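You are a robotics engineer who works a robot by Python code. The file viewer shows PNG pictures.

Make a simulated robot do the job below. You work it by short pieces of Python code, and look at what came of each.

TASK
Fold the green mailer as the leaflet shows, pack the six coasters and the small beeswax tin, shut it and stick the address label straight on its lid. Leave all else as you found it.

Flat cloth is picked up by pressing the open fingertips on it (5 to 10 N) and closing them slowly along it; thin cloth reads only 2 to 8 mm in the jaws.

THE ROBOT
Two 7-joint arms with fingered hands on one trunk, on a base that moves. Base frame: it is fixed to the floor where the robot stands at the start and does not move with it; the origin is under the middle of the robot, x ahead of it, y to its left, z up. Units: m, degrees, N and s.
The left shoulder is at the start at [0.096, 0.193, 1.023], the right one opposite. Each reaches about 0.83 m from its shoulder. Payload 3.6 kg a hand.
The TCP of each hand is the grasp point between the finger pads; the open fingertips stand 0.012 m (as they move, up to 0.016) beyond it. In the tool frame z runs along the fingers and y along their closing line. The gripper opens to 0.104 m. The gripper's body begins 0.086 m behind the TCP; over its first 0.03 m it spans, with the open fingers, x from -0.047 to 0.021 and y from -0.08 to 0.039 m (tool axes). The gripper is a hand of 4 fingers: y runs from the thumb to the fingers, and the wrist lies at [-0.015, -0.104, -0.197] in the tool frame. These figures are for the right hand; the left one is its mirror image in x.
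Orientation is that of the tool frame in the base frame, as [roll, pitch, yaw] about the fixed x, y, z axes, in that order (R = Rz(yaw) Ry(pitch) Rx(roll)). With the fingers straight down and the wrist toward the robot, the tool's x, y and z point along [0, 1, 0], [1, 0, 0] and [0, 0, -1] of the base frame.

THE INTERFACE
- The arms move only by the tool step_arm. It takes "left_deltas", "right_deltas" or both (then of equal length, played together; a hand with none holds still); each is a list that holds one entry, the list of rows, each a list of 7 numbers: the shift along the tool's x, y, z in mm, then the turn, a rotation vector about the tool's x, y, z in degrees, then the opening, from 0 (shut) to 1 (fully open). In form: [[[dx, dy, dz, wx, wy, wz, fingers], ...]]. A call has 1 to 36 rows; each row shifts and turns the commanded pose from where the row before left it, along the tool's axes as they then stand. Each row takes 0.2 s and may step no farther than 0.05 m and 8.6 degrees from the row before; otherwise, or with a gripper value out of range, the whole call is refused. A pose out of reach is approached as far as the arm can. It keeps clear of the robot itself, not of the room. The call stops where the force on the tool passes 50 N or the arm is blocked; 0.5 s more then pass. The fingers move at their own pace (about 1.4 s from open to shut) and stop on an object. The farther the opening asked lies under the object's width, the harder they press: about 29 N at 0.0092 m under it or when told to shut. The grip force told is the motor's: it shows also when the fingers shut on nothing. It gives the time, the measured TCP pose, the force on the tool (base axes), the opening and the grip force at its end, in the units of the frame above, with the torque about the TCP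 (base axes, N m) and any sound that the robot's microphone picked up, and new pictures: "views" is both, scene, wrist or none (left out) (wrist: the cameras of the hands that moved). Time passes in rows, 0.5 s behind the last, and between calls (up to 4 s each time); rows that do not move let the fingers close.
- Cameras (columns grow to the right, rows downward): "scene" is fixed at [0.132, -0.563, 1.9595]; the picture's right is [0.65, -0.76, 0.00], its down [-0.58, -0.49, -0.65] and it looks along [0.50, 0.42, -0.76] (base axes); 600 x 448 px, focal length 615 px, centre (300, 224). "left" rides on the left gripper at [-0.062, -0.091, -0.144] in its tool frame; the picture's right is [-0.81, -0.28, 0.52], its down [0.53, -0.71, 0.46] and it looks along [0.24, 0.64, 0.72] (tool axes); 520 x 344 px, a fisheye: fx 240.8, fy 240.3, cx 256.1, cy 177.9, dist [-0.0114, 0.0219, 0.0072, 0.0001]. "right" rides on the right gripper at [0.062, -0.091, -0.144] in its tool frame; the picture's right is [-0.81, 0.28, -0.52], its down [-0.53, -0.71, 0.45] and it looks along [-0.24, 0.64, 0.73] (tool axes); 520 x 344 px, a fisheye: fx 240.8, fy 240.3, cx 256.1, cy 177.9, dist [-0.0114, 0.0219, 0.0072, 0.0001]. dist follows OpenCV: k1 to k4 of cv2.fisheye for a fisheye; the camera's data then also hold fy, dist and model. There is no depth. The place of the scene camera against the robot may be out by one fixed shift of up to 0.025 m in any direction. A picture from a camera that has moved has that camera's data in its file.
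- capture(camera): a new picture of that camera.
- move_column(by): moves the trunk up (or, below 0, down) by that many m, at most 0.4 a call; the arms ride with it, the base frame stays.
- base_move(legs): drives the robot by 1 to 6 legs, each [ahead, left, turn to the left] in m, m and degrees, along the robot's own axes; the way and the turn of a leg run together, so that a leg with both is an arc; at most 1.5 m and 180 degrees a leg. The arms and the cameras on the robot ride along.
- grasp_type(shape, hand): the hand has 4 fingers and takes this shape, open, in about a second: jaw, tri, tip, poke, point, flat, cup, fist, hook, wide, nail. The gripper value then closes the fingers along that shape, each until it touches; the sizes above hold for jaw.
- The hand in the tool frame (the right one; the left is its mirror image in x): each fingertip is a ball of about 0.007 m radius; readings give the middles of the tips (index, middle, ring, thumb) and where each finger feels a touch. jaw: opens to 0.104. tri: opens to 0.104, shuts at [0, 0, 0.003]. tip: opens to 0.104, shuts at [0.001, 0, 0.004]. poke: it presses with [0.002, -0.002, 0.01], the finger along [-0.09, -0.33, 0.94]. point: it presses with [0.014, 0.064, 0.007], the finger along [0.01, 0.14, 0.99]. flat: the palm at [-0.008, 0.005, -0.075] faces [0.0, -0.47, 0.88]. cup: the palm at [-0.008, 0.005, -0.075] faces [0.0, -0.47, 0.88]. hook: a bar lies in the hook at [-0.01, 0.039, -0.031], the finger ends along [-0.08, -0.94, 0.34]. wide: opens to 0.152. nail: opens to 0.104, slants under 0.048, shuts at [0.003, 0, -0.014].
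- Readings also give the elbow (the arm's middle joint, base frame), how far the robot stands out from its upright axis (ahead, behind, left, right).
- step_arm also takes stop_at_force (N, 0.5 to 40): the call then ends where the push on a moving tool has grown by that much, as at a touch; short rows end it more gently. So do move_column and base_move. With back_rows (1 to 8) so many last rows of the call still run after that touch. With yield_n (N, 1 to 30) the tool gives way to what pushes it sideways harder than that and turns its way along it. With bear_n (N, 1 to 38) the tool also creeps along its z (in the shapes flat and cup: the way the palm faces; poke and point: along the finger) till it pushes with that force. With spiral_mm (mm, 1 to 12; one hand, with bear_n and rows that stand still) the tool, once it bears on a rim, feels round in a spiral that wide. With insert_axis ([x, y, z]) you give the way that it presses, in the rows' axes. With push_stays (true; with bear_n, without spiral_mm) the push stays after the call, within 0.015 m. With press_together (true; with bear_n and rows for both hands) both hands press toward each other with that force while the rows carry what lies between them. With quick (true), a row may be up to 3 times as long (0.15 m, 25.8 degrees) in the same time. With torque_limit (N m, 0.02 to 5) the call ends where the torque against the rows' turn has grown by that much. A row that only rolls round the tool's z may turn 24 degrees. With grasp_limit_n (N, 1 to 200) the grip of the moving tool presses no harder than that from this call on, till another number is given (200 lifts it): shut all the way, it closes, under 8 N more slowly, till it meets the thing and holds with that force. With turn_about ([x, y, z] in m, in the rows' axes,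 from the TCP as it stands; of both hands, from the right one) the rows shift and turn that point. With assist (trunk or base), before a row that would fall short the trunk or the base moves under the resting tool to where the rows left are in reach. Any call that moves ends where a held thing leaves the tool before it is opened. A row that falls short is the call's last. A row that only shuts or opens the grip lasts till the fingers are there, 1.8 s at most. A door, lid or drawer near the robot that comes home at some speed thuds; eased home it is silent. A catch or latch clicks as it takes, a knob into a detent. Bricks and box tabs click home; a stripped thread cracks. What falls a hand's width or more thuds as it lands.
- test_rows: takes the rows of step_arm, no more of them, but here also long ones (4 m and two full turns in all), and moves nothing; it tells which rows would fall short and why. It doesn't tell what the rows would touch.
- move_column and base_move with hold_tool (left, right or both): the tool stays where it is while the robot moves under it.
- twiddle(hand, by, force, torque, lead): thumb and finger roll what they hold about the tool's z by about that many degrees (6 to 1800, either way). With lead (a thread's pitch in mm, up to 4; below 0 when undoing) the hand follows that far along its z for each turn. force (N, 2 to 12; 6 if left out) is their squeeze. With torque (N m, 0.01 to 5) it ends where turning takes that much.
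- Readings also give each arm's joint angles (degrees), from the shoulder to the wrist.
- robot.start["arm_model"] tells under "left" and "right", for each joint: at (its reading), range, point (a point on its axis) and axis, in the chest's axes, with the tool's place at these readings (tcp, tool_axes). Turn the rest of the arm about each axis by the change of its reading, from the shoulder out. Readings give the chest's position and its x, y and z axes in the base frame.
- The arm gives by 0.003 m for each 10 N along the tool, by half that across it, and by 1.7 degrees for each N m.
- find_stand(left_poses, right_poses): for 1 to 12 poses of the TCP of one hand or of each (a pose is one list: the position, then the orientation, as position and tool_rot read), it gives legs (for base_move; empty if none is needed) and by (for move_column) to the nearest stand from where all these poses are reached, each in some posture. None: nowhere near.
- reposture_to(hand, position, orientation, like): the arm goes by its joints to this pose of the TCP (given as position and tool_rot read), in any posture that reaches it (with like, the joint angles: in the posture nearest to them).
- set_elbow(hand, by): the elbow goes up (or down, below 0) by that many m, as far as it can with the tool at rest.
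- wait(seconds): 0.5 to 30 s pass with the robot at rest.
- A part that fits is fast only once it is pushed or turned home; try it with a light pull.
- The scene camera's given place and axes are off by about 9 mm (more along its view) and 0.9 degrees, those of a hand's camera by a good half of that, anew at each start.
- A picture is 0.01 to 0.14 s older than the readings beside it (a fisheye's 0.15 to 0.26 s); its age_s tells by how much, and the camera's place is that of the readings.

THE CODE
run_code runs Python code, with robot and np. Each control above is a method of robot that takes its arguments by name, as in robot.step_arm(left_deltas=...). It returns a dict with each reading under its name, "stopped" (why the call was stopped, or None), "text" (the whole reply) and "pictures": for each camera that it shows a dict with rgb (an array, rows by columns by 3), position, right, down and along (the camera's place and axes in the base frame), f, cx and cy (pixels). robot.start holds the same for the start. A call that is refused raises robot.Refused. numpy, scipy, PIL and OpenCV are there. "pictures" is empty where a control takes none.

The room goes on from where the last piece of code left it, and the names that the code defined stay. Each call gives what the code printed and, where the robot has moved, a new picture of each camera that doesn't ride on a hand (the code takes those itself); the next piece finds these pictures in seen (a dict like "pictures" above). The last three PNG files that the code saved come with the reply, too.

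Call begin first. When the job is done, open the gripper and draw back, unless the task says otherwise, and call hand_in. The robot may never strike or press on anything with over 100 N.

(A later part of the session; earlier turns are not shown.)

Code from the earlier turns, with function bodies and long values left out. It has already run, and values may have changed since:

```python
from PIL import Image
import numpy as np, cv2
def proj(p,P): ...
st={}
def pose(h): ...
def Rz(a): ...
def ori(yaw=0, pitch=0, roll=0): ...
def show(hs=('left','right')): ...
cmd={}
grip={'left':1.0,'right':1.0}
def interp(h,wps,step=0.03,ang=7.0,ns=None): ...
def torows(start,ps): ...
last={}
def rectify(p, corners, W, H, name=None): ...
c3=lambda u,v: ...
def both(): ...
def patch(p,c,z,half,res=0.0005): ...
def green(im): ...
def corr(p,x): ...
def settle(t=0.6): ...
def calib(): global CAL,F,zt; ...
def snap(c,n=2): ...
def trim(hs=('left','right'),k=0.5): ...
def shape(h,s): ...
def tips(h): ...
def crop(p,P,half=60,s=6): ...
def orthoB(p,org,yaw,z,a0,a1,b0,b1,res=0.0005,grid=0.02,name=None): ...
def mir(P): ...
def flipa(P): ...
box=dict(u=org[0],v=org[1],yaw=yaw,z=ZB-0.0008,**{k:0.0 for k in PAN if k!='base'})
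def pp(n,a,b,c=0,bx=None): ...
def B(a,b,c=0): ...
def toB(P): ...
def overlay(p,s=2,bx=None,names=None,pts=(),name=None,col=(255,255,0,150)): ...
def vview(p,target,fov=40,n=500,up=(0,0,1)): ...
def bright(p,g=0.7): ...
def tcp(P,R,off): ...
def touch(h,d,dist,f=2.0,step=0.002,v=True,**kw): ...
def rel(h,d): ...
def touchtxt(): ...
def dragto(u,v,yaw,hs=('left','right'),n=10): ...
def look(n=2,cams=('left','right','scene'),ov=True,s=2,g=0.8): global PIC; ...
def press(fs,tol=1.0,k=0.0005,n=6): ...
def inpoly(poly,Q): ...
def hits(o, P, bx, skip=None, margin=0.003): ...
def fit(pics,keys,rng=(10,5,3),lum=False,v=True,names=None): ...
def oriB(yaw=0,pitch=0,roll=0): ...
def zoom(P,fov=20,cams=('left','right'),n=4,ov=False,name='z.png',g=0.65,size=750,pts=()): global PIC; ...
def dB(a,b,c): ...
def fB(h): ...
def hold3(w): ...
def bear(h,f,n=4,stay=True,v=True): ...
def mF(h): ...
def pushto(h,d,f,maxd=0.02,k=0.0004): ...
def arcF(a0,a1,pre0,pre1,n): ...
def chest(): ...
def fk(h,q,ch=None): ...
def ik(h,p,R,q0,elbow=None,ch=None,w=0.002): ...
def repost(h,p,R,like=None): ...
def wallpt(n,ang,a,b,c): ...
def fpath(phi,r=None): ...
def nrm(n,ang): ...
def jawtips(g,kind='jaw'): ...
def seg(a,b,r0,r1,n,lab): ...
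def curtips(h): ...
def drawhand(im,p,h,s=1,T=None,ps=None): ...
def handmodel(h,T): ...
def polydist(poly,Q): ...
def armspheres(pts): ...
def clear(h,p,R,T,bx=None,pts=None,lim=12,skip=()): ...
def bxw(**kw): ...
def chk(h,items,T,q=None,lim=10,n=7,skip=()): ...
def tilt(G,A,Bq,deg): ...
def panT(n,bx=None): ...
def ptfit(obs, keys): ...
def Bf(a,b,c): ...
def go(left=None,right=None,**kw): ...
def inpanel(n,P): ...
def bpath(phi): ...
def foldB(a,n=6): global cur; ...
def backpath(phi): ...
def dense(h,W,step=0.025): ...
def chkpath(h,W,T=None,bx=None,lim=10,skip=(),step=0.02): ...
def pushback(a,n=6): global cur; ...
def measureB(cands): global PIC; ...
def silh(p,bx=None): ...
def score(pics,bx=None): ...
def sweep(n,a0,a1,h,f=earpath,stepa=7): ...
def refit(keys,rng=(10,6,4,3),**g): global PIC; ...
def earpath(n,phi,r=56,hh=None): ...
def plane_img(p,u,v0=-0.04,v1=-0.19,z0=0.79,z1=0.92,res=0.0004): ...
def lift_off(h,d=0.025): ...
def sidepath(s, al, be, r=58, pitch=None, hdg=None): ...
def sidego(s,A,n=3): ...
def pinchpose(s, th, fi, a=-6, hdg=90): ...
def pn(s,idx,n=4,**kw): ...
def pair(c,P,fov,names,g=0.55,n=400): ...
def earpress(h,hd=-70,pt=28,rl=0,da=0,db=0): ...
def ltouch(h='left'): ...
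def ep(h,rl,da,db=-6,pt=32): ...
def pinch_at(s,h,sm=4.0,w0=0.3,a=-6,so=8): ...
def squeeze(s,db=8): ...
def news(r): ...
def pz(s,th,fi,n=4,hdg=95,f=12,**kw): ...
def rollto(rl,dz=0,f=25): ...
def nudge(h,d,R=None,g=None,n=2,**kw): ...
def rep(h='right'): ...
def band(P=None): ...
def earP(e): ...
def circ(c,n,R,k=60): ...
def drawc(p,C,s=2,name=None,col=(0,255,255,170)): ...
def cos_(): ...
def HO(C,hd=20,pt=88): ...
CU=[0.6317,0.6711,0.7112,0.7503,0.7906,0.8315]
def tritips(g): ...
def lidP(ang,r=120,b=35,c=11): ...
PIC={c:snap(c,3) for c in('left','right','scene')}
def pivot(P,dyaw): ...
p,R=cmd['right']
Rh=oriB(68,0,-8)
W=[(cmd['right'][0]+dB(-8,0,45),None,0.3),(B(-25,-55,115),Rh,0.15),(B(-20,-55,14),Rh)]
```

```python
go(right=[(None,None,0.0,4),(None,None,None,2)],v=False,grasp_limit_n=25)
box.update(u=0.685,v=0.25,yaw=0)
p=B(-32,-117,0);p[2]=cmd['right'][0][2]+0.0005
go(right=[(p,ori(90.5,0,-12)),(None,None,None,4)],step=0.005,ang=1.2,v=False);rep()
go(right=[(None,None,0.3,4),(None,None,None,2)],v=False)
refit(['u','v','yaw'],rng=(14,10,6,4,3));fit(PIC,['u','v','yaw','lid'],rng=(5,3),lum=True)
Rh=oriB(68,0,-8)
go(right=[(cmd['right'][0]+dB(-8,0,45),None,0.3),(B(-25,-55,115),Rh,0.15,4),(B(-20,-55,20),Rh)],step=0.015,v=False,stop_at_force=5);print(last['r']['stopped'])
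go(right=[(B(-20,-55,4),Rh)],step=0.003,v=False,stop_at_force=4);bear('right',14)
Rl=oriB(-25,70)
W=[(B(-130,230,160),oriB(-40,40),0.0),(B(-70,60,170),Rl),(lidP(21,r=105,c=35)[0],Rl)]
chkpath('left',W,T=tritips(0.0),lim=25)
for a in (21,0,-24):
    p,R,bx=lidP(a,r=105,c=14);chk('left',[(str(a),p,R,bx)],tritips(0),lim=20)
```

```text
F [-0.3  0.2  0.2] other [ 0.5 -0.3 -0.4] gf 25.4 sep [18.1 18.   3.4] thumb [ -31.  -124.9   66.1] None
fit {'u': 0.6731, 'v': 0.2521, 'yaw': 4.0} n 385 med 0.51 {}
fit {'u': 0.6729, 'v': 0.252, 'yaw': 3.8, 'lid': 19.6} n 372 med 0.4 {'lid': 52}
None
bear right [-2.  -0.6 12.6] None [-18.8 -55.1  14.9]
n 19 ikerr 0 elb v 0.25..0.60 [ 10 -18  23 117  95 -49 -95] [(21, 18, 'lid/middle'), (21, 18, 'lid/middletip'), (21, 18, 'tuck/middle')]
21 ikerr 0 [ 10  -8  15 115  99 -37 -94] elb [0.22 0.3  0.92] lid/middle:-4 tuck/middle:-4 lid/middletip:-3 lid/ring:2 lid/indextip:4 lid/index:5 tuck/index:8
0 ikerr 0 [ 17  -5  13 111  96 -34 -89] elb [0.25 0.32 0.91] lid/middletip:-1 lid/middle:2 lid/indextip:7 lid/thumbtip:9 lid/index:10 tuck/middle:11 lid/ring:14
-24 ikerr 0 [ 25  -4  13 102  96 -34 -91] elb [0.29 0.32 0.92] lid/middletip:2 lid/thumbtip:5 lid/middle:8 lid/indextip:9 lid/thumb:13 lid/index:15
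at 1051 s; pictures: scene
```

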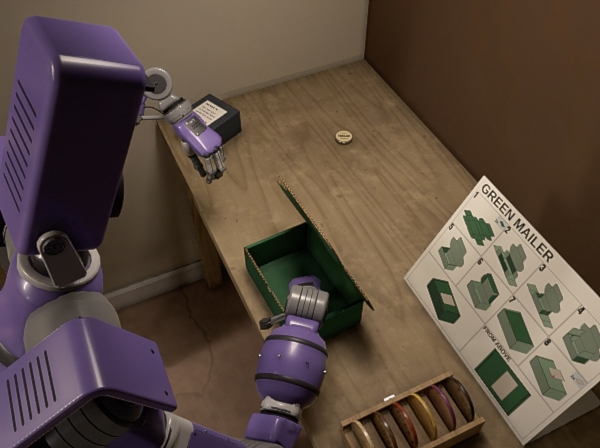

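```python
Rl=oriB(-42,62)
W=[(B(-110,230,165),oriB(-50,40),0.0),(B(-60,100,172),Rl),(lidP(20,r=105,b=60,c=35)[0],Rl)]
chkpath('left',W,T=tritips(0.0),lim=25)
for a in (20,-24):
    p,R,bx=lidP(a,r=105,b=60,c=15);chk('left',[(str(a),p,R,bx)],tritips(0),lim=20)
go(left=W,step=0.025,v=False,stop_at_force=6)
go(left=[lidP(a,r=105,b=60,c=14)[:2] for a in (20,10,0,-10,-18,-25)]+[(None,None,None,3)],step=0.008,v=False,stop_at_force=8);rep('left')
go(left=[(cmd['left'][0]+dB(-70,30,0),None)],step=0.02,v=False)
refit(['lid'],rng=(14,10,6,4,3),lid=-15);fit(PIC,['u','v','yaw','lid','wL','wR','tuck'],rng=(5,3),lum=True)
overlay(bright(PIC['left'],0.7),2,name='left.png');
```

```text
n 15 ikerr 0 elb v 0.37..0.60 [ 14   5  21 113  97 -55 -76] [(9, 14, 'lid/middle'), (9, 14, 'tuck/middle'), (10, 14, 'lid/ring'), (15, 14, 'tuck/ring'), (16, 14, 'wL/ring'), (17, 14, 'lid/middletip')]
20 ikerr 0 [ 16  12  16 111 100 -48 -75] elb [0.25 0.41 0.92] lid/middle:-9 lid/ring:-9 tuck/middle:-8 lid/middletip:-4 tuck/ring:-3 wL/ring:-1 lid/index:4
-24 ikerr 0 [ 31  13  12  96  98 -49 -76] elb [0.33 0.41 0.93] lid/middletip:1 lid/middle:5 lid/thumbtip:7 lid/indextip:12 lid/thumb:13 lid/ring:14 lid/index:17
F [-1.2  0.1  0.4] other [-2.7 -1.7 13.1] gf 28.5 sep [-22.5 -28.7 -24.1] thumb [106.5  60.8 202.3] None
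fit {'lid': -10.1} n 229 med 0.55 {'lid': 15}
fit {'u': 0.6747, 'v': 0.2522, 'yaw': 3.5, 'lid': -10.2, 'wL': 1.6, 'wR': -2.4, 'tuck': 2.2} n 249 med 0.55 {'lid': 15, 'wL': 18, 'wR': 12, 'tuck': 45}
at 1071 s; pictures: scene, left.png
```

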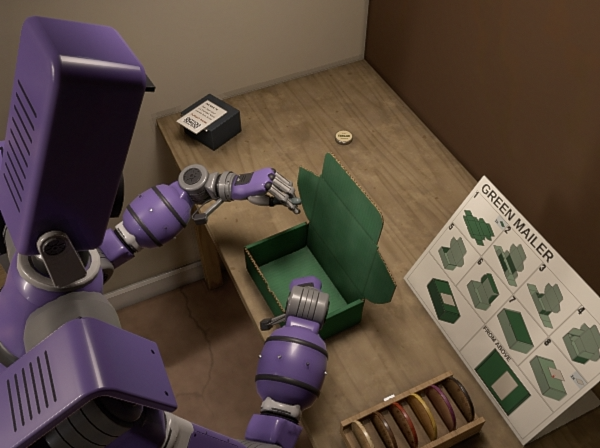

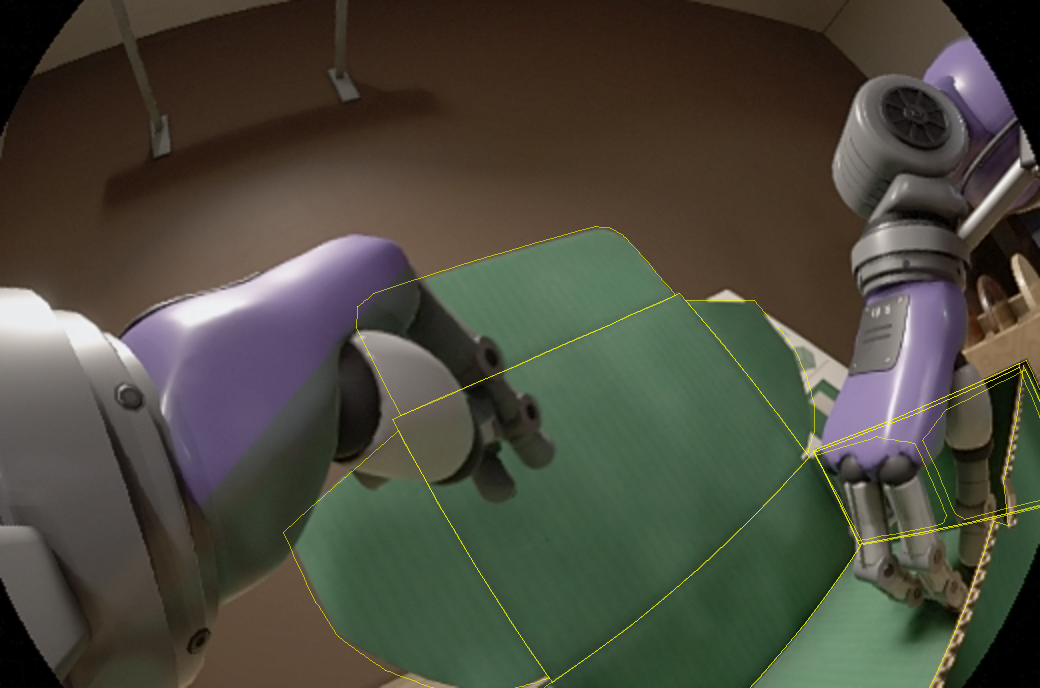

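```python
SB=(np.array([0.625,0.33,0.97]),ori(-62,0))
W=[(cmd['left'][0]+dB(-30,30,0),oriB(-50,35),0.6),SB+(1.0,)]
chkpath('left',W,T=tritips(0.8),lim=25)
lift_off('right',0.03)
go(right=[(B(-25,-55,125),None,0.15),(np.array([0.65,0.0,0.97]),ori(40,0)),(np.array([0.72,-0.114,0.96]),ori(0,0),0.17)],step=0.025,v=False)
go(left=W,step=0.025)
go(right=[(np.array([CU[5],-0.114,0.915]),ori(0,0),0.17)],step=0.025);trim(['right'])
settle();p=snap('right',3)
drawc(bright(p,0.7),[circ([u+e,-0.114,0.848],[1,0,0],0.045) for u in CU[3:] for e in (-0.003,0.003)],2,'right.png')
p=snap('left',3);drawc(vview(bright(p,0.7),np.array([0.78,-0.114,0.88]),30,400),[circ([u+e,-0.114,0.848],[1,0,0],0.045) for u in CU[3:] for e in (-0.003,0.003)],2,'left.png');print(st['right_fingertips'])
```

```text
n 7 ikerr 0 elb v 0.47..0.56 [ 45  47 -14 120  75 -86 -23] []
left p [0.6273 0.3299 0.9669] z [ 0.01  0.   -1.  ] y [ 0.47 -0.88 -0.  ] F [ 1.2  0.1 -0.2] w 0.0123 gf 0.1 elb [0.37 0.57 1.04] q [ 46  50 -17 120  76 -83 -22]
  err left [ 2.2594 -0.0736 -3.1   ] 0.4
right p [ 0.8297 -0.1139  0.9141] z [ 0. -0. -1.] y [1. 0. 0.] F [ 0.4 -0.1  0.4] w 0.0179 gf 0.0 elb [ 0.46 -0.19  1.03] q [ 62  28 -22  83  28 -76  16]
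  err right [-1.7712  0.1302 -0.9   ] 0.2
[[0.0094, 0.0154, 0.0033], [-0.0088, 0.0152, 0.0037], [-0.025, -0.0066, -0.0552], [-0.0003, -0.0167, 0.0026]]
at 1083 s; pictures: scene, right.png, left.png
```

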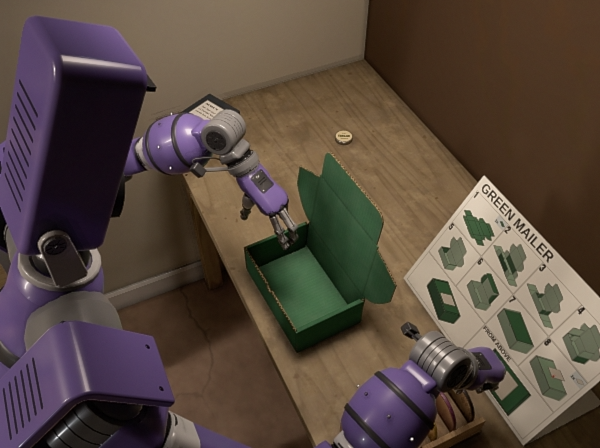

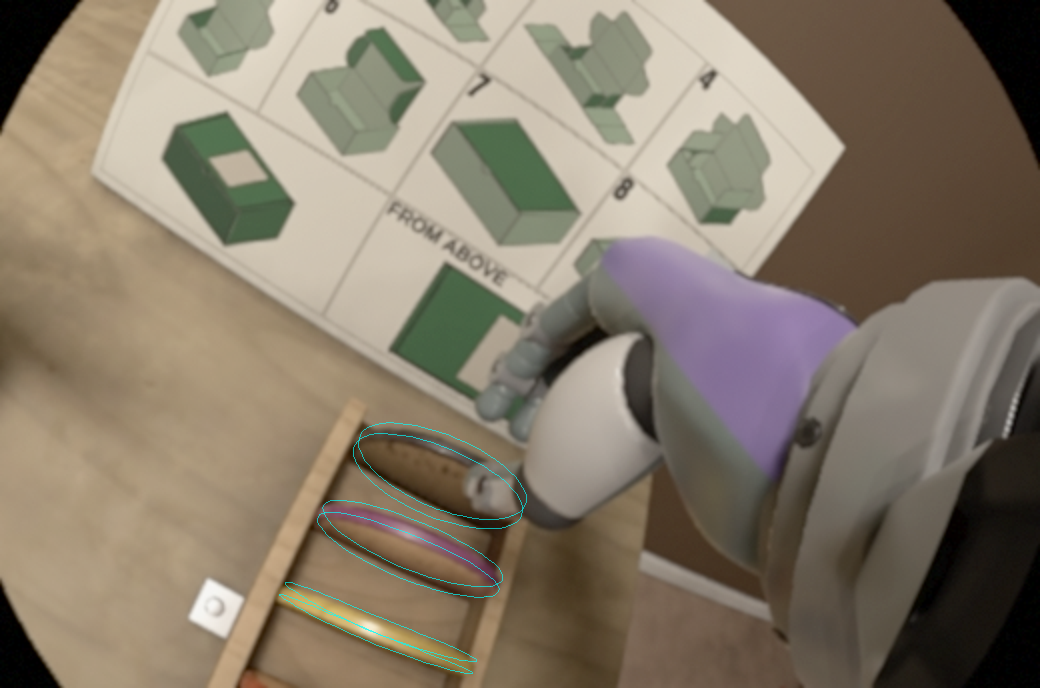

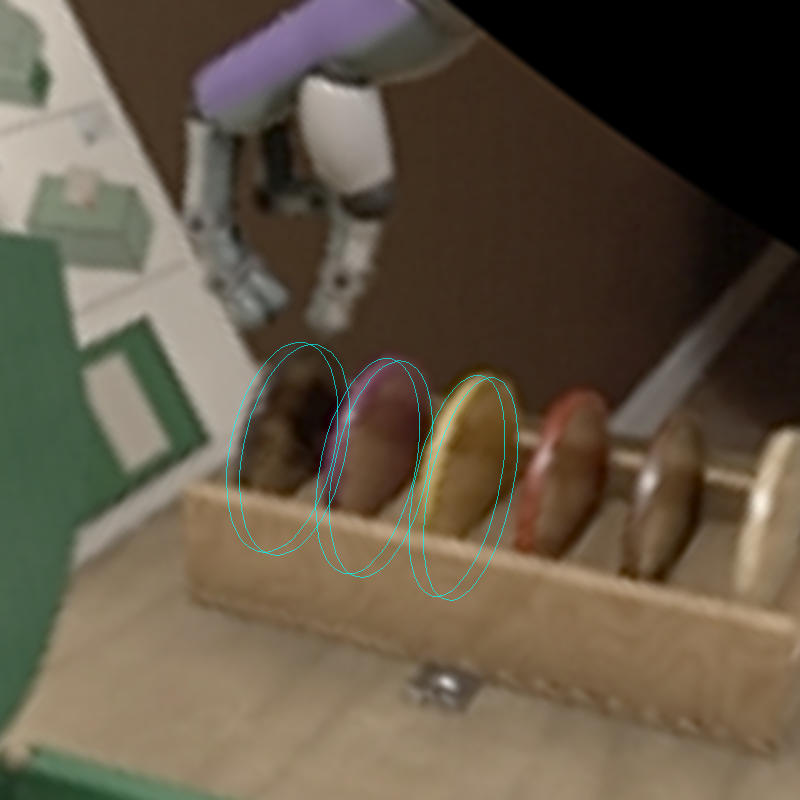

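```python
print(grip,st['left_fingertips'],st['left_gripper_width'],st['left_shape'])
r=go(left=[(None,None,1.0,6)],v=False);print(st['left_fingertips'],st['left_gripper_width'],r.get('left_touch'))
p=snap('left',2);overlay(bright(p,0.7),2,names=[],name='left.png');
```

```text
{'left': 1.0, 'right': 0.17} [[-0.0092, 0.0579, 0.0031], [0.0085, 0.0569, 0.0041], [0.0254, -0.007, -0.0552], [-0.0004, -0.059, 0.0014]] 0.1036 tri
[[-0.0092, 0.0579, 0.0031], [0.0085, 0.0569, 0.0041], [0.0254, -0.007, -0.0552], [-0.0004, -0.059, 0.0014]] 0.1036 None
at 1085 s; pictures: scene, left.png
```

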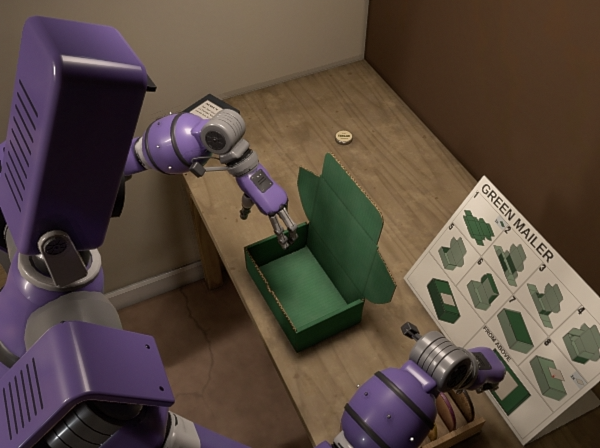

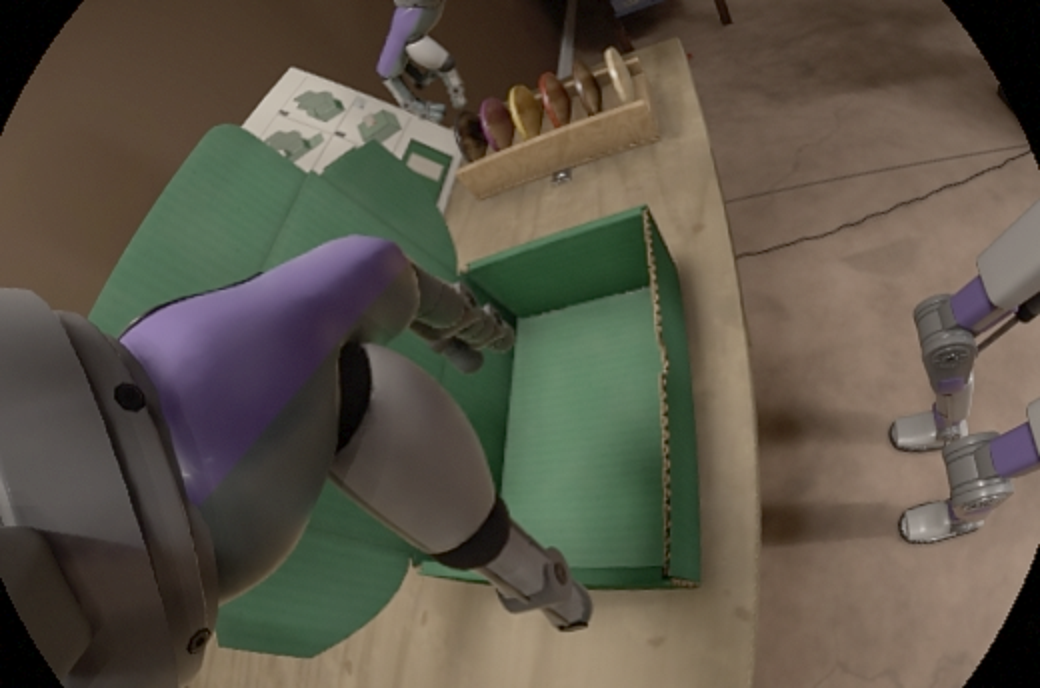

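```python
def pick(i):
    u=CU[i]
    r=go(right=[(np.array([u,-0.114,0.877]),ori(0,0),0.17),(None,None,None,2)],step=0.008,v=False,stop_at_force=4);print('down',r['stopped'],r.get('right_touch'))
    if r['stopped']: return False
    r=go(right=[(None,None,0.0,3),(None,None,None,3)],v=False,grasp_limit_n=18);news(r)
    T=np.array(st['right_fingertips'])*1000;print('grip',mF('right').round(1),st['right_finger_force'],T[[0,1,3]].round(1).tolist(),r.get('right_touch'))
    r=go(right=[(np.array([u,-0.114,0.91]),None),(np.array([u,-0.114,0.985]),None),(None,None,None,3)],step=0.008,v=False,stop_at_force=8);news(r)
    T=np.array(st['right_fingertips'])*1000;print('lift',mF('right').round(1),r['stopped'],T[[0,1,3]].round(1).tolist())
    return not r['stopped']
pick(5)
def heldR(): 
    p,R=pose('right');return [circ(p+R@np.array([0,e,0.029]),R[:,1],0.045) for e in (-0.003,0.003)]
settle();drawc(bright(snap('right',3),0.7),heldR(),2,'right.png')
drawc(vview(bright(snap('left',3),0.7),pose('right')[0],25,400),heldR(),2,'left.png');
```

```text
down None None
grip [-1.5  0.1  0.5] 18.0 [[7.8, 7.9, 3.1], [-8.0, 9.1, 1.6], [-0.1, -8.2, 1.7]] [[0.0077, 0.0034, 0.0026], [-0.0085, 0.0039, 0.0016], None, [0.0012, -0.0032, 0.0023]]
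lift [ 0.1 -0.2 -0.2] None [[7.6, 9.8, 2.9], [-9.0, 8.7, 2.5], [1.4, -7.3, 1.7]]
at 1095 s; pictures: scene, right.png, left.png
```

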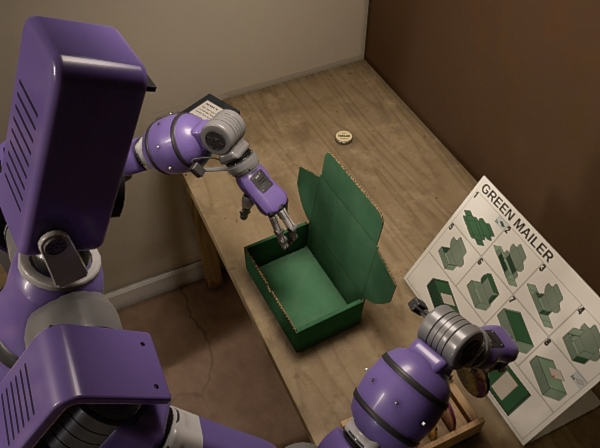

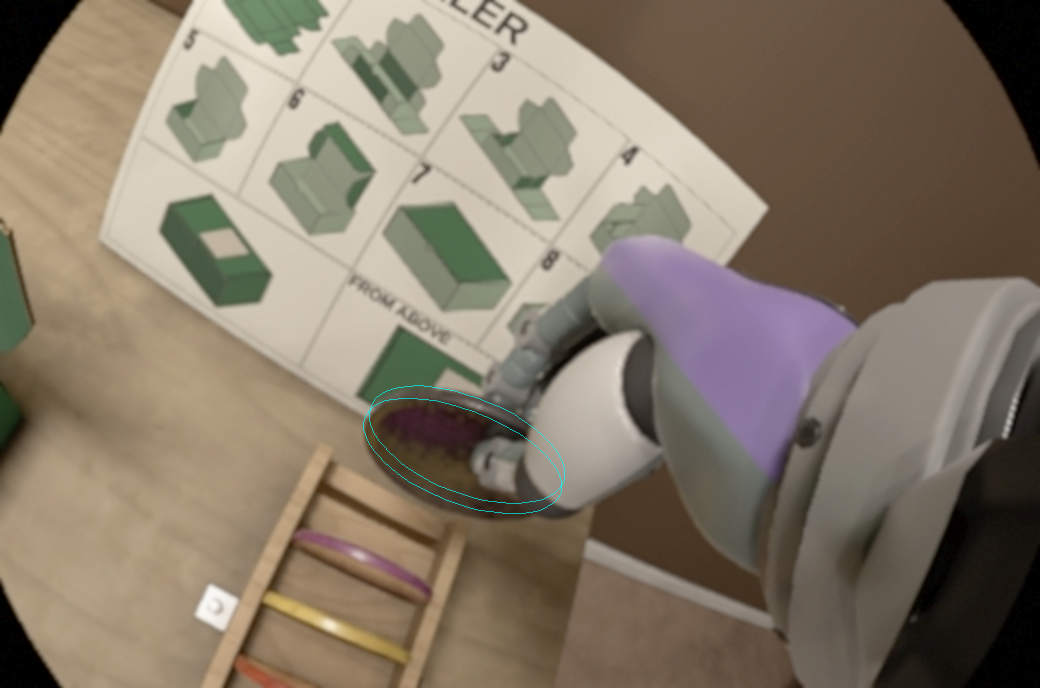

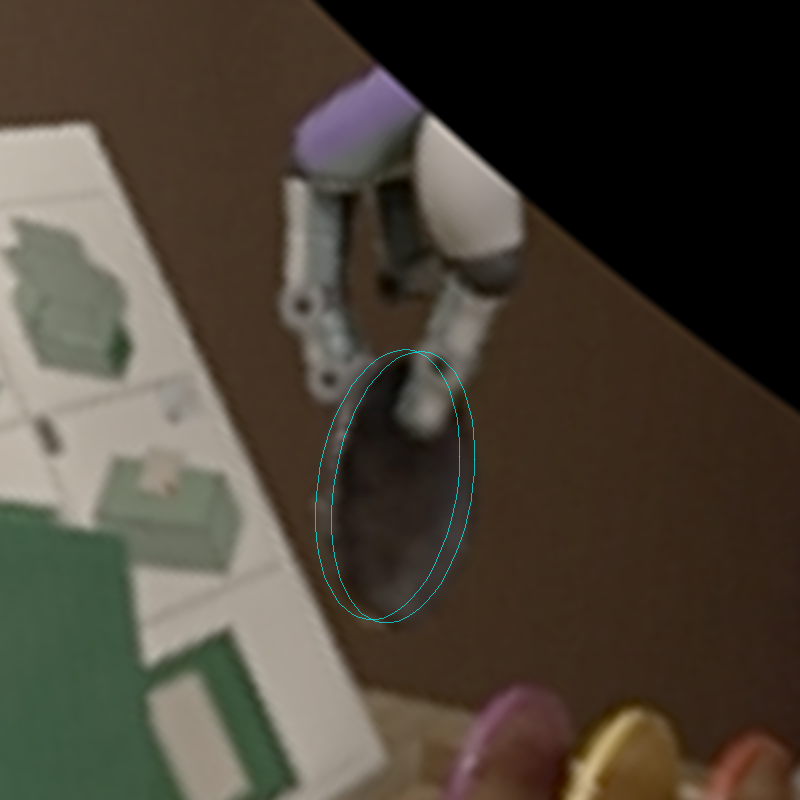

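```python
CH=np.array([0.645,0.075,0.95])
pR,RR,pL,RL=HO(CH,28,92)
def toHO():
    u=cmd['right'][0][0]
    W=[(np.array([max(u-0.04,0.72),-0.10,0.99]),ori(8,30)),(np.array([0.70,-0.04,0.98]),ori(20,65)),(pR,RR),(None,None,None,3)]
    return W
chkpath('right',toHO()[:3],T=tritips(0.03),lim=40)
r=go(right=toHO(),step=0.02,ang=6);news(r)
settle();PR=snap('right',3);PL=snap('left',3)
drawc(bright(PR,0.7),heldR(),2,'right.png')
drawc(vview(bright(PL,0.7),CH,25,400),heldR(),2,'left.png');
```

```text
n 17 ikerr 0 elb v -0.23..-0.15 [  7  20 -22  99   9  53   5] []
right p [0.6194 0.0621 0.9497] z [0.88 0.46 0.03] y [-0.03 -0.02  1.  ] F [ 0.   0.  -0.5] w 0.0073 gf 17.8 elb [ 0.2  -0.14  0.93] q [  7  19 -21  99   8  52   6]
  err right [0.908  1.1395 0.747 ] 0.3
at 1100 s; pictures: scene, right.png, left.png
```

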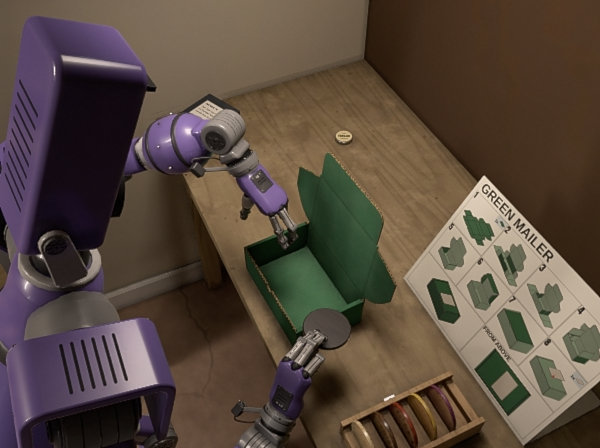

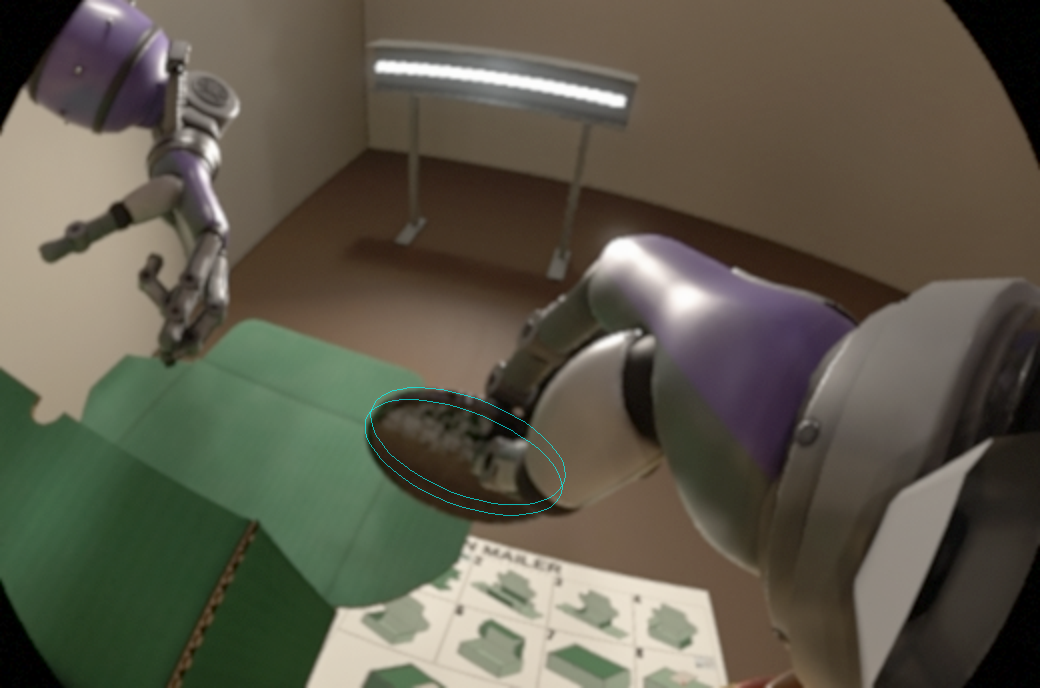

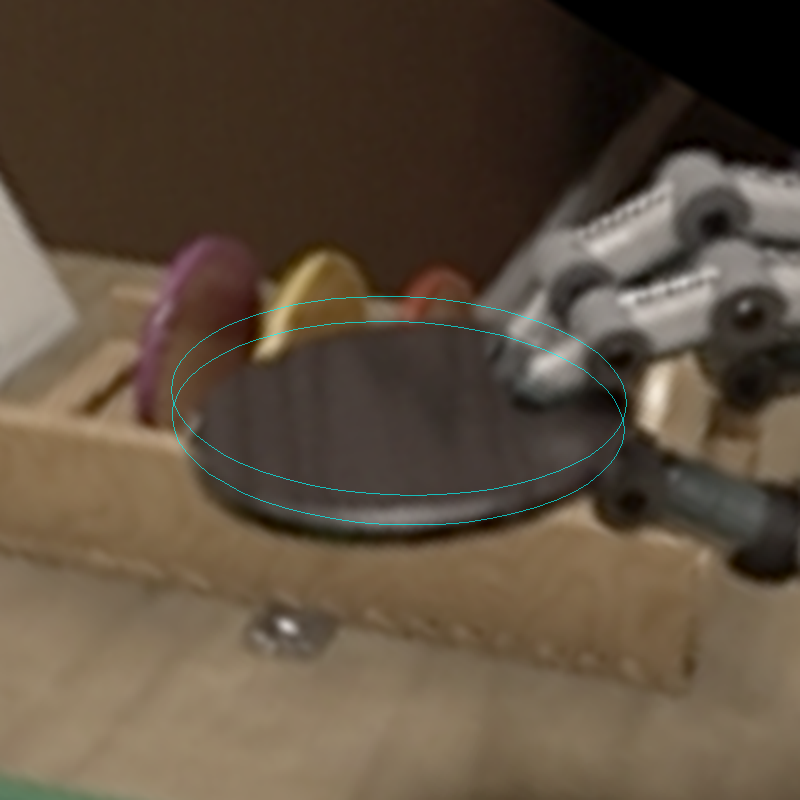

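```python
from scipy.spatial import ConvexHull
from scipy.ndimage import map_coordinates,gaussian_filter
from scipy.optimize import least_squares
def discpts(C,n,Rr,th,k=72):
    return np.vstack([circ(C+s*th/2*n,n,Rr,k+1)[:-1] for s in (-1,1)])
def fitdisc(P,C0,n0,Rr=0.045,th=0.0065,rngs=(7,5,3,2),fitR=False,excl=None,prior=None,v=True):
    n0=n0/np.linalg.norm(n0);e1=np.cross(n0,[1.,0,0]) if abs(n0[0])<.9 else np.cross(n0,[0,1.,0]);e1/=np.linalg.norm(e1);e2=np.cross(n0,e1)
    def un(x):
        n=n0+x[3]*0.02*e1+x[4]*0.02*e2;return C0+x[:3]/1000,n/np.linalg.norm(n),Rr+(x[5]/1000 if fitR else 0)
    IM=[gaussian_filter(np.sqrt(p['rgb'].astype(float)+4),(0.6,0.6,0)) for p in P]
    x=np.zeros(6)
    for rg in rngs:
        M=[]
        for p,I in zip(P,IM):
            Q=discpts(*un(x),th);uv=proj(p,Q);H=ConvexHull(uv).vertices
            t=np.roll(uv[H],-1,0)-np.roll(uv[H],1,0);t/=np.linalg.norm(t,axis=1)[:,None];N=np.c_[t[:,1],-t[:,0]]
            ok=np.ones(len(H),bool) if excl is None else ~excl(p,Q[H])
            s=np.arange(-rg,rg+.01,.25);G=uv[H][:,None,:]+s[None,:,None]*N[:,None,:]
            def S(G): return np.stack([map_coordinates(I[...,c],[G[...,1],G[...,0]],order=1,mode='nearest') for c in range(3)],-1)
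            D=np.linalg.norm(S(G+0.7*N[:,None,:])-S(G-0.7*N[:,None,:]),axis=-1);Dw=D*np.exp(-(s/rg)**2*0.6)
            j=Dw.argmax(1);st_=D[np.arange(len(H)),j];ok&=(st_>0.6)&(j>0)&(j<len(s)-1)
            M.append((p,H[ok],G[np.arange(len(H)),j][ok],N[ok]))
        def res(x):
            Q=discpts(*un(x),th);o=[((proj(p,Q[H])-G)*N).sum(1) for p,H,G,N in M]+[x*0.05]
            if prior is not None: o.append(prior(*un(x)))
            return np.concatenate(o)
        s=least_squares(res,x,loss='cauchy',f_scale=0.7);x=s.x
    C,n,R_=un(x)
    if v: print('disc',C.round(4),'n',n.round(3),'R %.4f'%R_,'pts',[len(m[1]) for m in M],'med %.2f'%np.median(abs(s.fun)))
    return C,n,R_
def exclR(p,Q):
    # points hidden by the right hand: near or behind the pinch
    pr,R=pose('right');L=(Q-pr)@R
    return (L[:,2]<0.004)|((p is PR)&(L[:,0]<0.0)&(L[:,2]<0.06))
def heldfit(fitR=False):
    global PR,PL,PS
    settle();PR=snap('right',3);PL=snap('left',3);PS=snap('scene',2)
    pr,R=pose('right');n0=R@np.array([0,np.cos(0.11),np.sin(0.11)]);C0=pr+R@np.array([0,-0.003,0.028])
    C,n,Rr=fitdisc([PR,PL,PS],C0,n0,Rr=RC,fitR=fitR,excl=exclR,prior=lambda C,n,r:np.array([((pr+R@np.array([0,0.0003,0.0025]))-C)@n*1000*1.0]))
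    print(' in tool',((C-pr)@R*1000).round(1),(n@R).round(3));return C,n,Rr
RC=0.045
C,n,Rr=heldfit(True)
def showdisc(C,n,Rr):
    cs=[circ(C+s*0.00325*n,n,Rr) for s in (-1,1)]
    ims=[drawc(vview(bright(p,0.7),C,f,250),cs,2) for p,f in ((PR,40),(PL,20),(PS,8))]
    im=Image.new('RGB',(1500,500));[im.paste(x,(500*i,0)) for i,x in enumerate(ims)];im.save('a.png')
showdisc(C,n,Rr)
```

```text
disc [0.6444 0.0747 0.9469] n [ 0.058 -0.024  0.998] R 0.0436 pts [34, 46, 51] med 0.29
 in tool [-0.3 -3.7 28. ] [-0.046  0.996  0.073]
at 1101 s; pictures: scene, a.png
```

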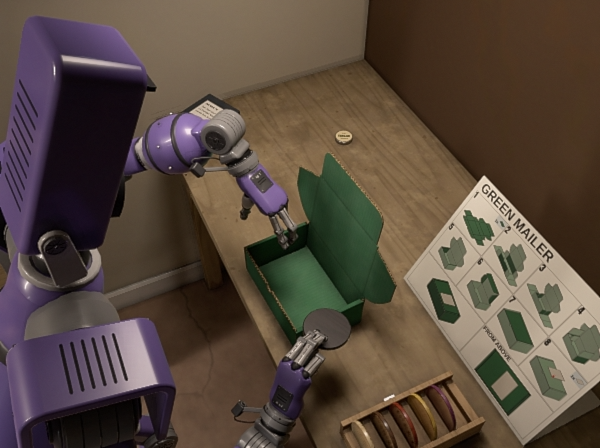

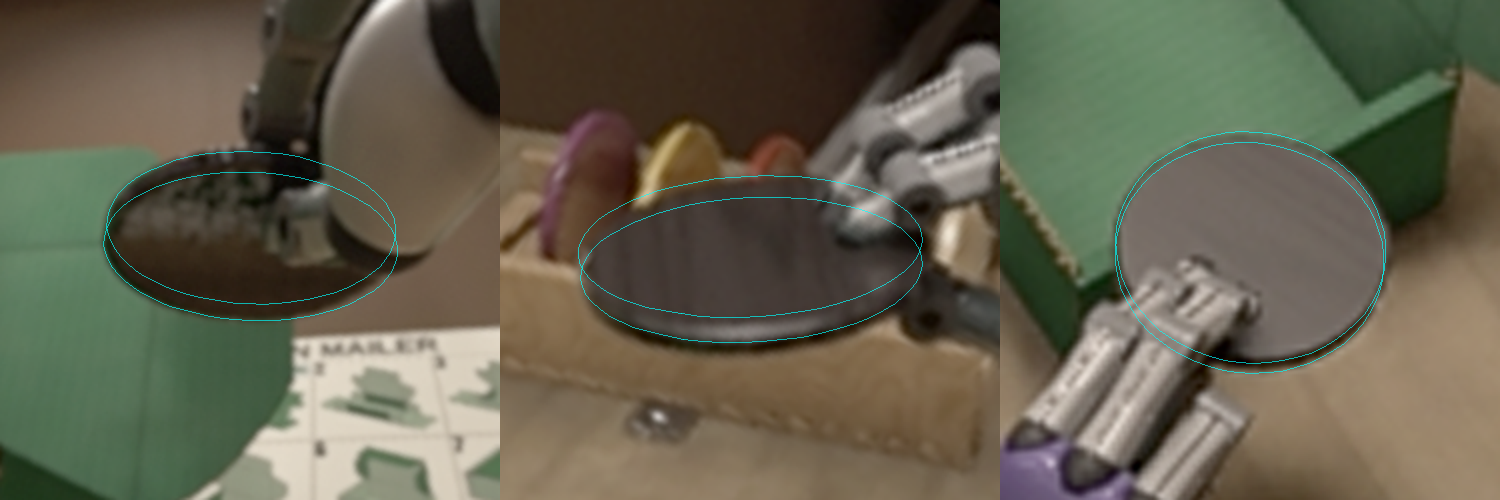

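```python
import inspect
show()
print(C,n,Rr,box)
```

```text
left p [0.6273 0.3301 0.9674] z [ 0.  0. -1.] y [ 0.47 -0.88 -0.  ] F [ 1.1  0.6 -0.2] w 0.1036 gf 0.1 elb [0.37 0.57 1.05] q [ 46  50 -17 120  76 -83 -22]
right p [0.6194 0.0619 0.9497] z [0.88 0.46 0.03] y [-0.03 -0.02  1.  ] F [ 0.3 -0.5 -0.1] w 0.0074 gf 18.3 elb [ 0.2  -0.14  0.93] q [  7  19 -21  99   8  52   6]
[0.6444 0.0747 0.9469] [ 0.058 -0.024  0.998] 0.04357595900233146 {'u': 0.6747430763122351, 'v': 0.2522010967967075, 'yaw': 3.5487311874101874, 'z': 0.801, 'F': 90, 'B': 90, 'lid': -10.152706140541751, 'tuck': 2.200936068636815, 'wL': 1.5846225084496366, 'wR': -2.407049526552912, 'eBL': 90.32720948578135, 'eBR': 90, 'eFL': 92.31178795550964, 'eFR': 90, 'sL': 90, 'tL': 90, 'iL': 90, 'sR': 90.47570319318541, 'tR': 90, 'iR': 90, 'roll': 0, 'pit': 0}
at 1101 s; pictures: none, as the robot has not moved
```

```python
print(np.array(st['left_fingertips'])*1000)
print(st.keys())
```

```text
[[ -9.2  57.9   3.1]
 [  8.5  56.9   4.1]
 [ 25.4  -7.  -55.2]
 [ -0.4 -59.    1.4]]
dict_keys(['stopped', 'text', 'time', 'left_position', 'left_tool_rot', 'left_wrist_force', 'left_ft_torque', 'left_gripper_width', 'left_finger_force', 'left_shape', 'left_fingertips', 'left_joint angles', 'left_elbow', 'right_position', 'right_tool_rot', 'right_wrist_force', 'right_ft_torque', 'right_gripper_width', 'right_finger_force', 'right_shape', 'right_fingertips', 'right_joint angles', 'right_elbow', 'trunk travel left (down, up)', 'robot x, y, heading', 'stands out', 'chest position', 'chest axes', "left joints allow a turn about the tool's z of", "right joints allow a turn about the tool's z of", 'left_mean force', 'right_mean force', 'left_touch', 'stopped in row 9 (left hand)', 'stopped in row 10 (right hand)', 'right_touch',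 'stopped in row 8 (left hand)', 'stopped in row 7 (right hand)', 'stopped in row 15 (left hand)', 'stopped in row 14 (right hand)', 'stopped in row 17 (right hand)', 'left_still pressing with', 'stopped in row 5 (right hand)', 'stopped in row 9 (right hand)', 'stopped in row 6 (right hand)', 'stopped in row 12 (left hand)', 'stopped in row 11 (right hand)', 'stopped in row 8 (right hand)', 'right hand out of reach, approached as far as the arm can', 'right_still pressing with', 'stops so far', 'stopped in row 3 (right hand)', 'stopped in row 4 (right hand)', 'heard'])
at 1101 s; pictures: none, as the robot has not moved
```

```python
P={c:snap(c,1) for c in ('scene','left','right')}
for c in P: Image.fromarray(bright(P[c],0.8)['rgb'].astype(np.uint8)).resize((P[c]['rgb'].shape[1]*2,P[c]['rgb'].shape[0]*2),Image.LANCZOS).save(c+'.png')
```

```text
at 1101 s; pictures: scene.png, left.png, right.png
```

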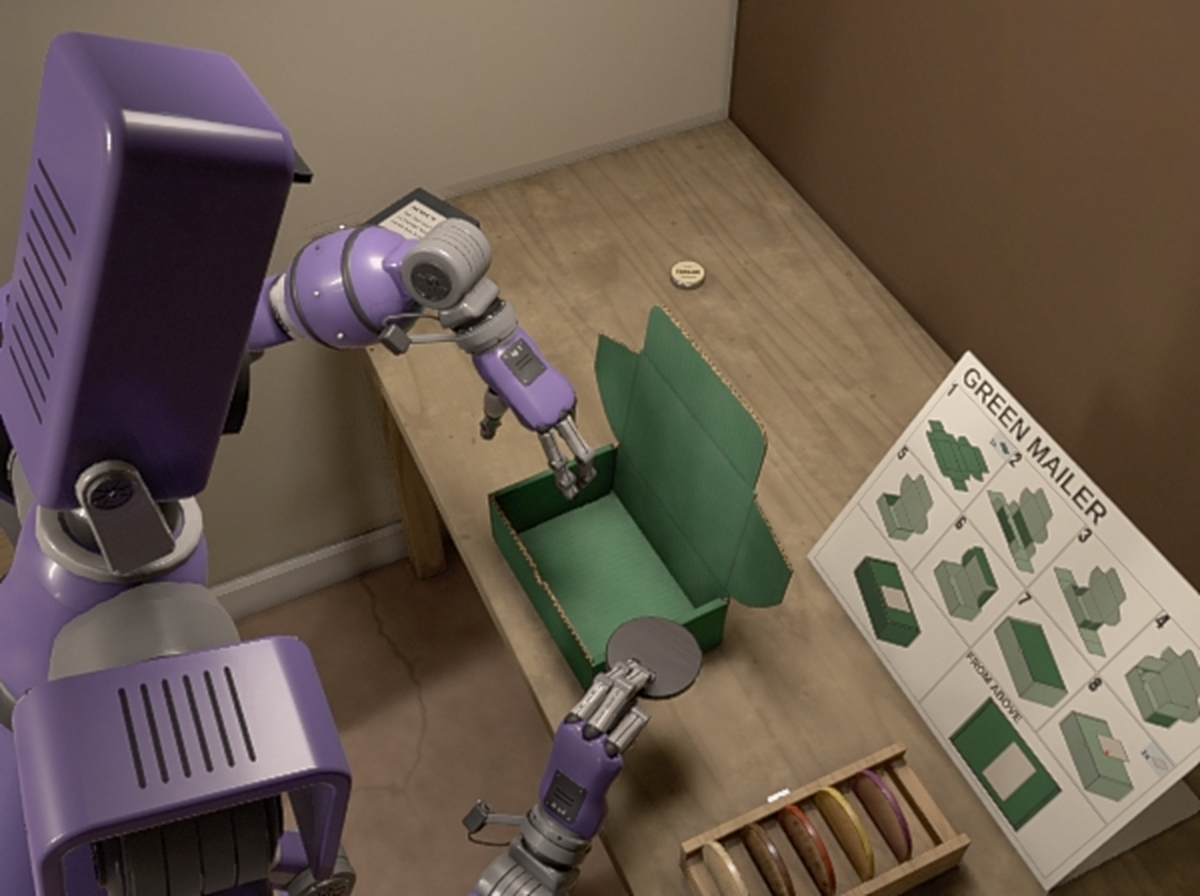

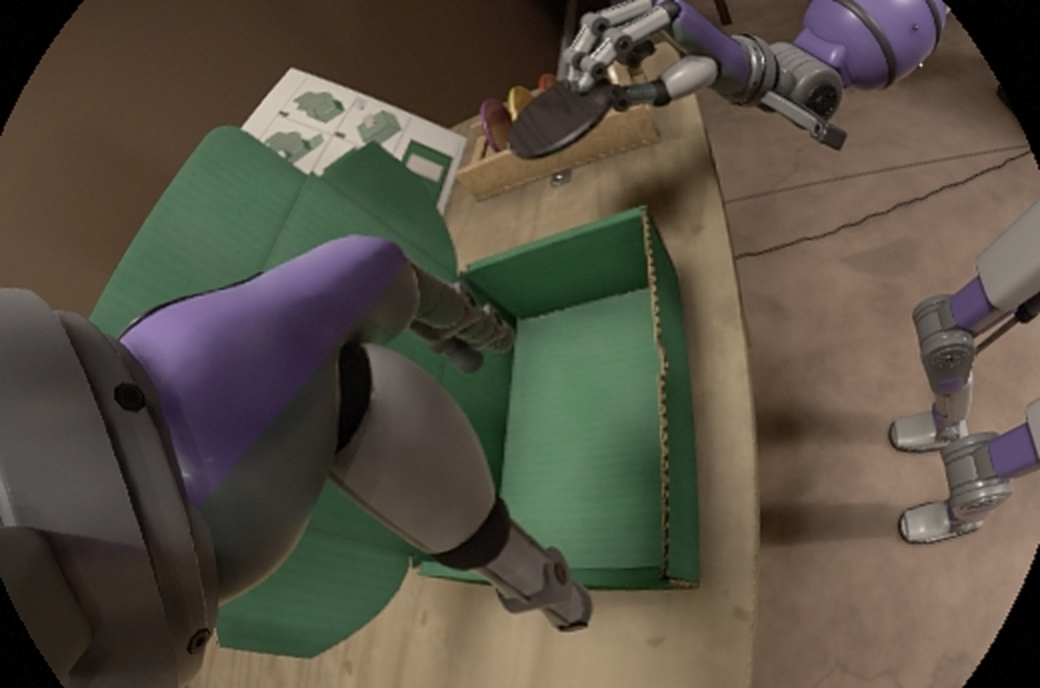

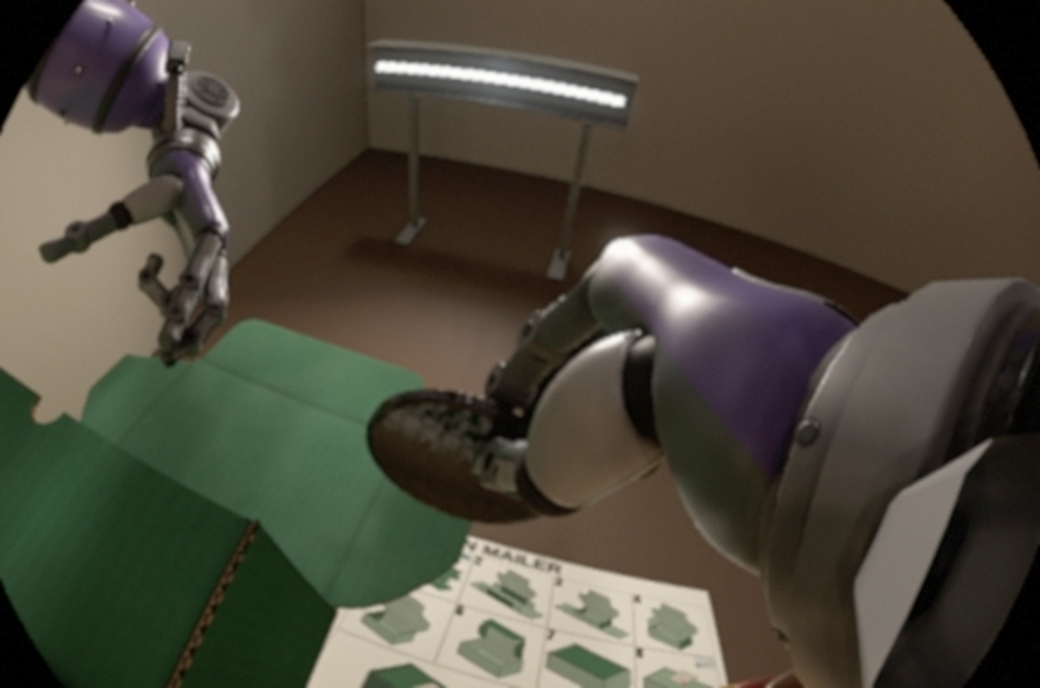

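```python
def Lgrasp(C,n,dz=0.0025):
    pr,Rr_=pose('right')
    z=-n;y=np.cross(z,-Rr_[:,2]);y/=np.linalg.norm(y)
    if y[1]>0: y=-y
    x=np.cross(y,z);R=np.column_stack([x,y,z])
    return C+n*dz+y*0.0004,R
pL,RL=Lgrasp(C,n);print(pL,RL.round(2))
W=[(np.array([0.62,0.20,1.01]),RL),(pL+n*0.035,RL),(None,None,None,3)]
chkpath('left',W,lim=30)
go(left=W,test=True)
```

```text
[0.6447 0.0743 0.9494] [[ 0.88  0.47 -0.06]
 [ 0.47 -0.88  0.02]
 [-0.04 -0.05 -1.  ]]
n 17 ikerr 0 elb v 0.38..0.56 [ 71  12 -47 107  52 -91   4] []
every row is in reach
left fingertips at the last pose, as now bent (base frame): [[0.613, -0.26, 0.976], [0.631, -0.259, 0.975], [0.646, -0.196, 1.036], [0.616, -0.143, 0.983]]
at 1101 s; pictures: scene
```

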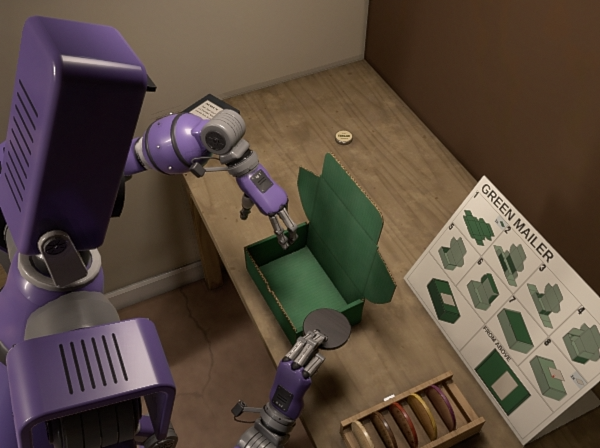

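```python
r=go(left=W,step=0.02,stop_at_force=6)
def shots(P,fovs=(60,60,12),name='a.png',cs=None,g=0.7):
    global PR,PL,PS
    settle();PR=snap('right',2);PL=snap('left',2);PS=snap('scene',2)
    ims=[drawc(vview(bright(p,g),P,f,250),cs or [],2) for p,f in zip((PR,PL,PS),fovs)]
    im=Image.new('RGB',(1500,500));[im.paste(x,(500*i,0)) for i,x in enumerate(ims)];im.save(name)
shots(C+[0,0,0.02],cs=[circ(C+s*0.00325*n,n,Rr) for s in (-1,1)])
```

```text
left p [0.6479 0.0735 0.9835] z [-0.06  0.03 -1.  ] y [ 0.46 -0.89 -0.05] F [0.  0.4 0.8] w 0.1036 gf 0.0 elb [0.5  0.38 1.04] q [ 71  13 -47 107  52 -90   4]
at 1113 s; pictures: scene, a.png
```

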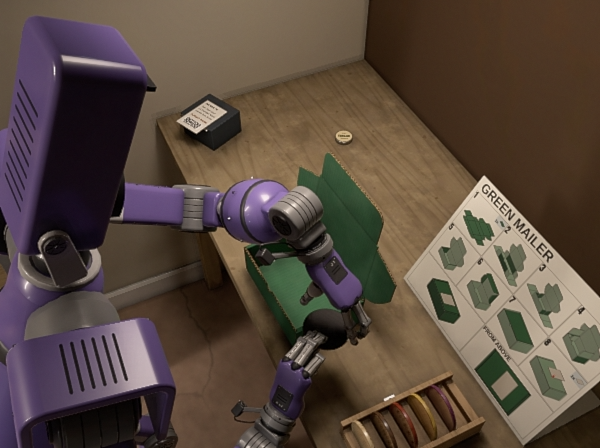

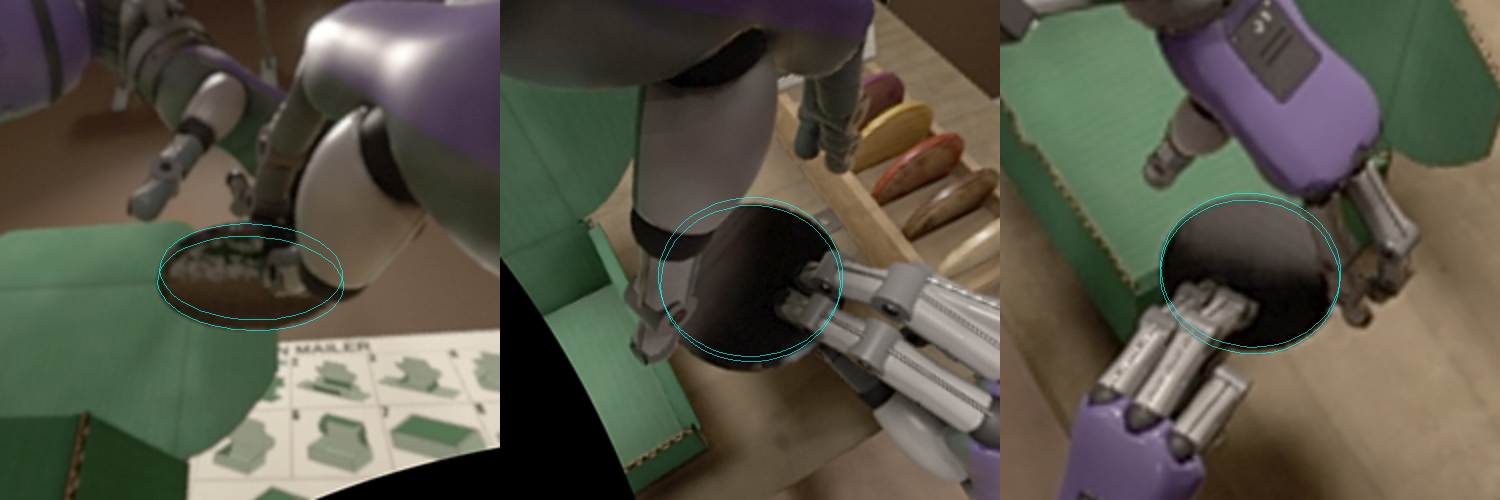

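```python
C,n,Rr=heldfit(True)
def tipcs(p):
    o=[]
    for h in('left','right'):
        for t in tips(h)[[0,1,3]]:
            d=t-p['position'];o.append(circ(t,d/np.linalg.norm(d),0.007))
    return o
def showh(C,n,Rr,fovs=(50,55,10),g=0.55,dz=0.015):
    cs=[circ(C+s*0.00325*n,n,Rr) for s in (-1,1)]
    ims=[drawc(vview(bright(p,g),C+[0,0,dz],f,300),cs+tipcs(p),2) for p,f in zip((PR,PL,PS),fovs)]
    im=Image.new('RGB',(1800,600));[im.paste(x,(600*i,0)) for i,x in enumerate(ims)];im.save('a.png')
showh(C,n,Rr)
```

```text
disc [0.6423 0.0751 0.9459] n [ 0.044 -0.002  0.999] R 0.0425 pts [32, 23, 48] med 0.27
 in tool [ 1.  -4.6 26.1] [-0.021  0.997  0.072]
at 1114 s; pictures: scene, a.png
```

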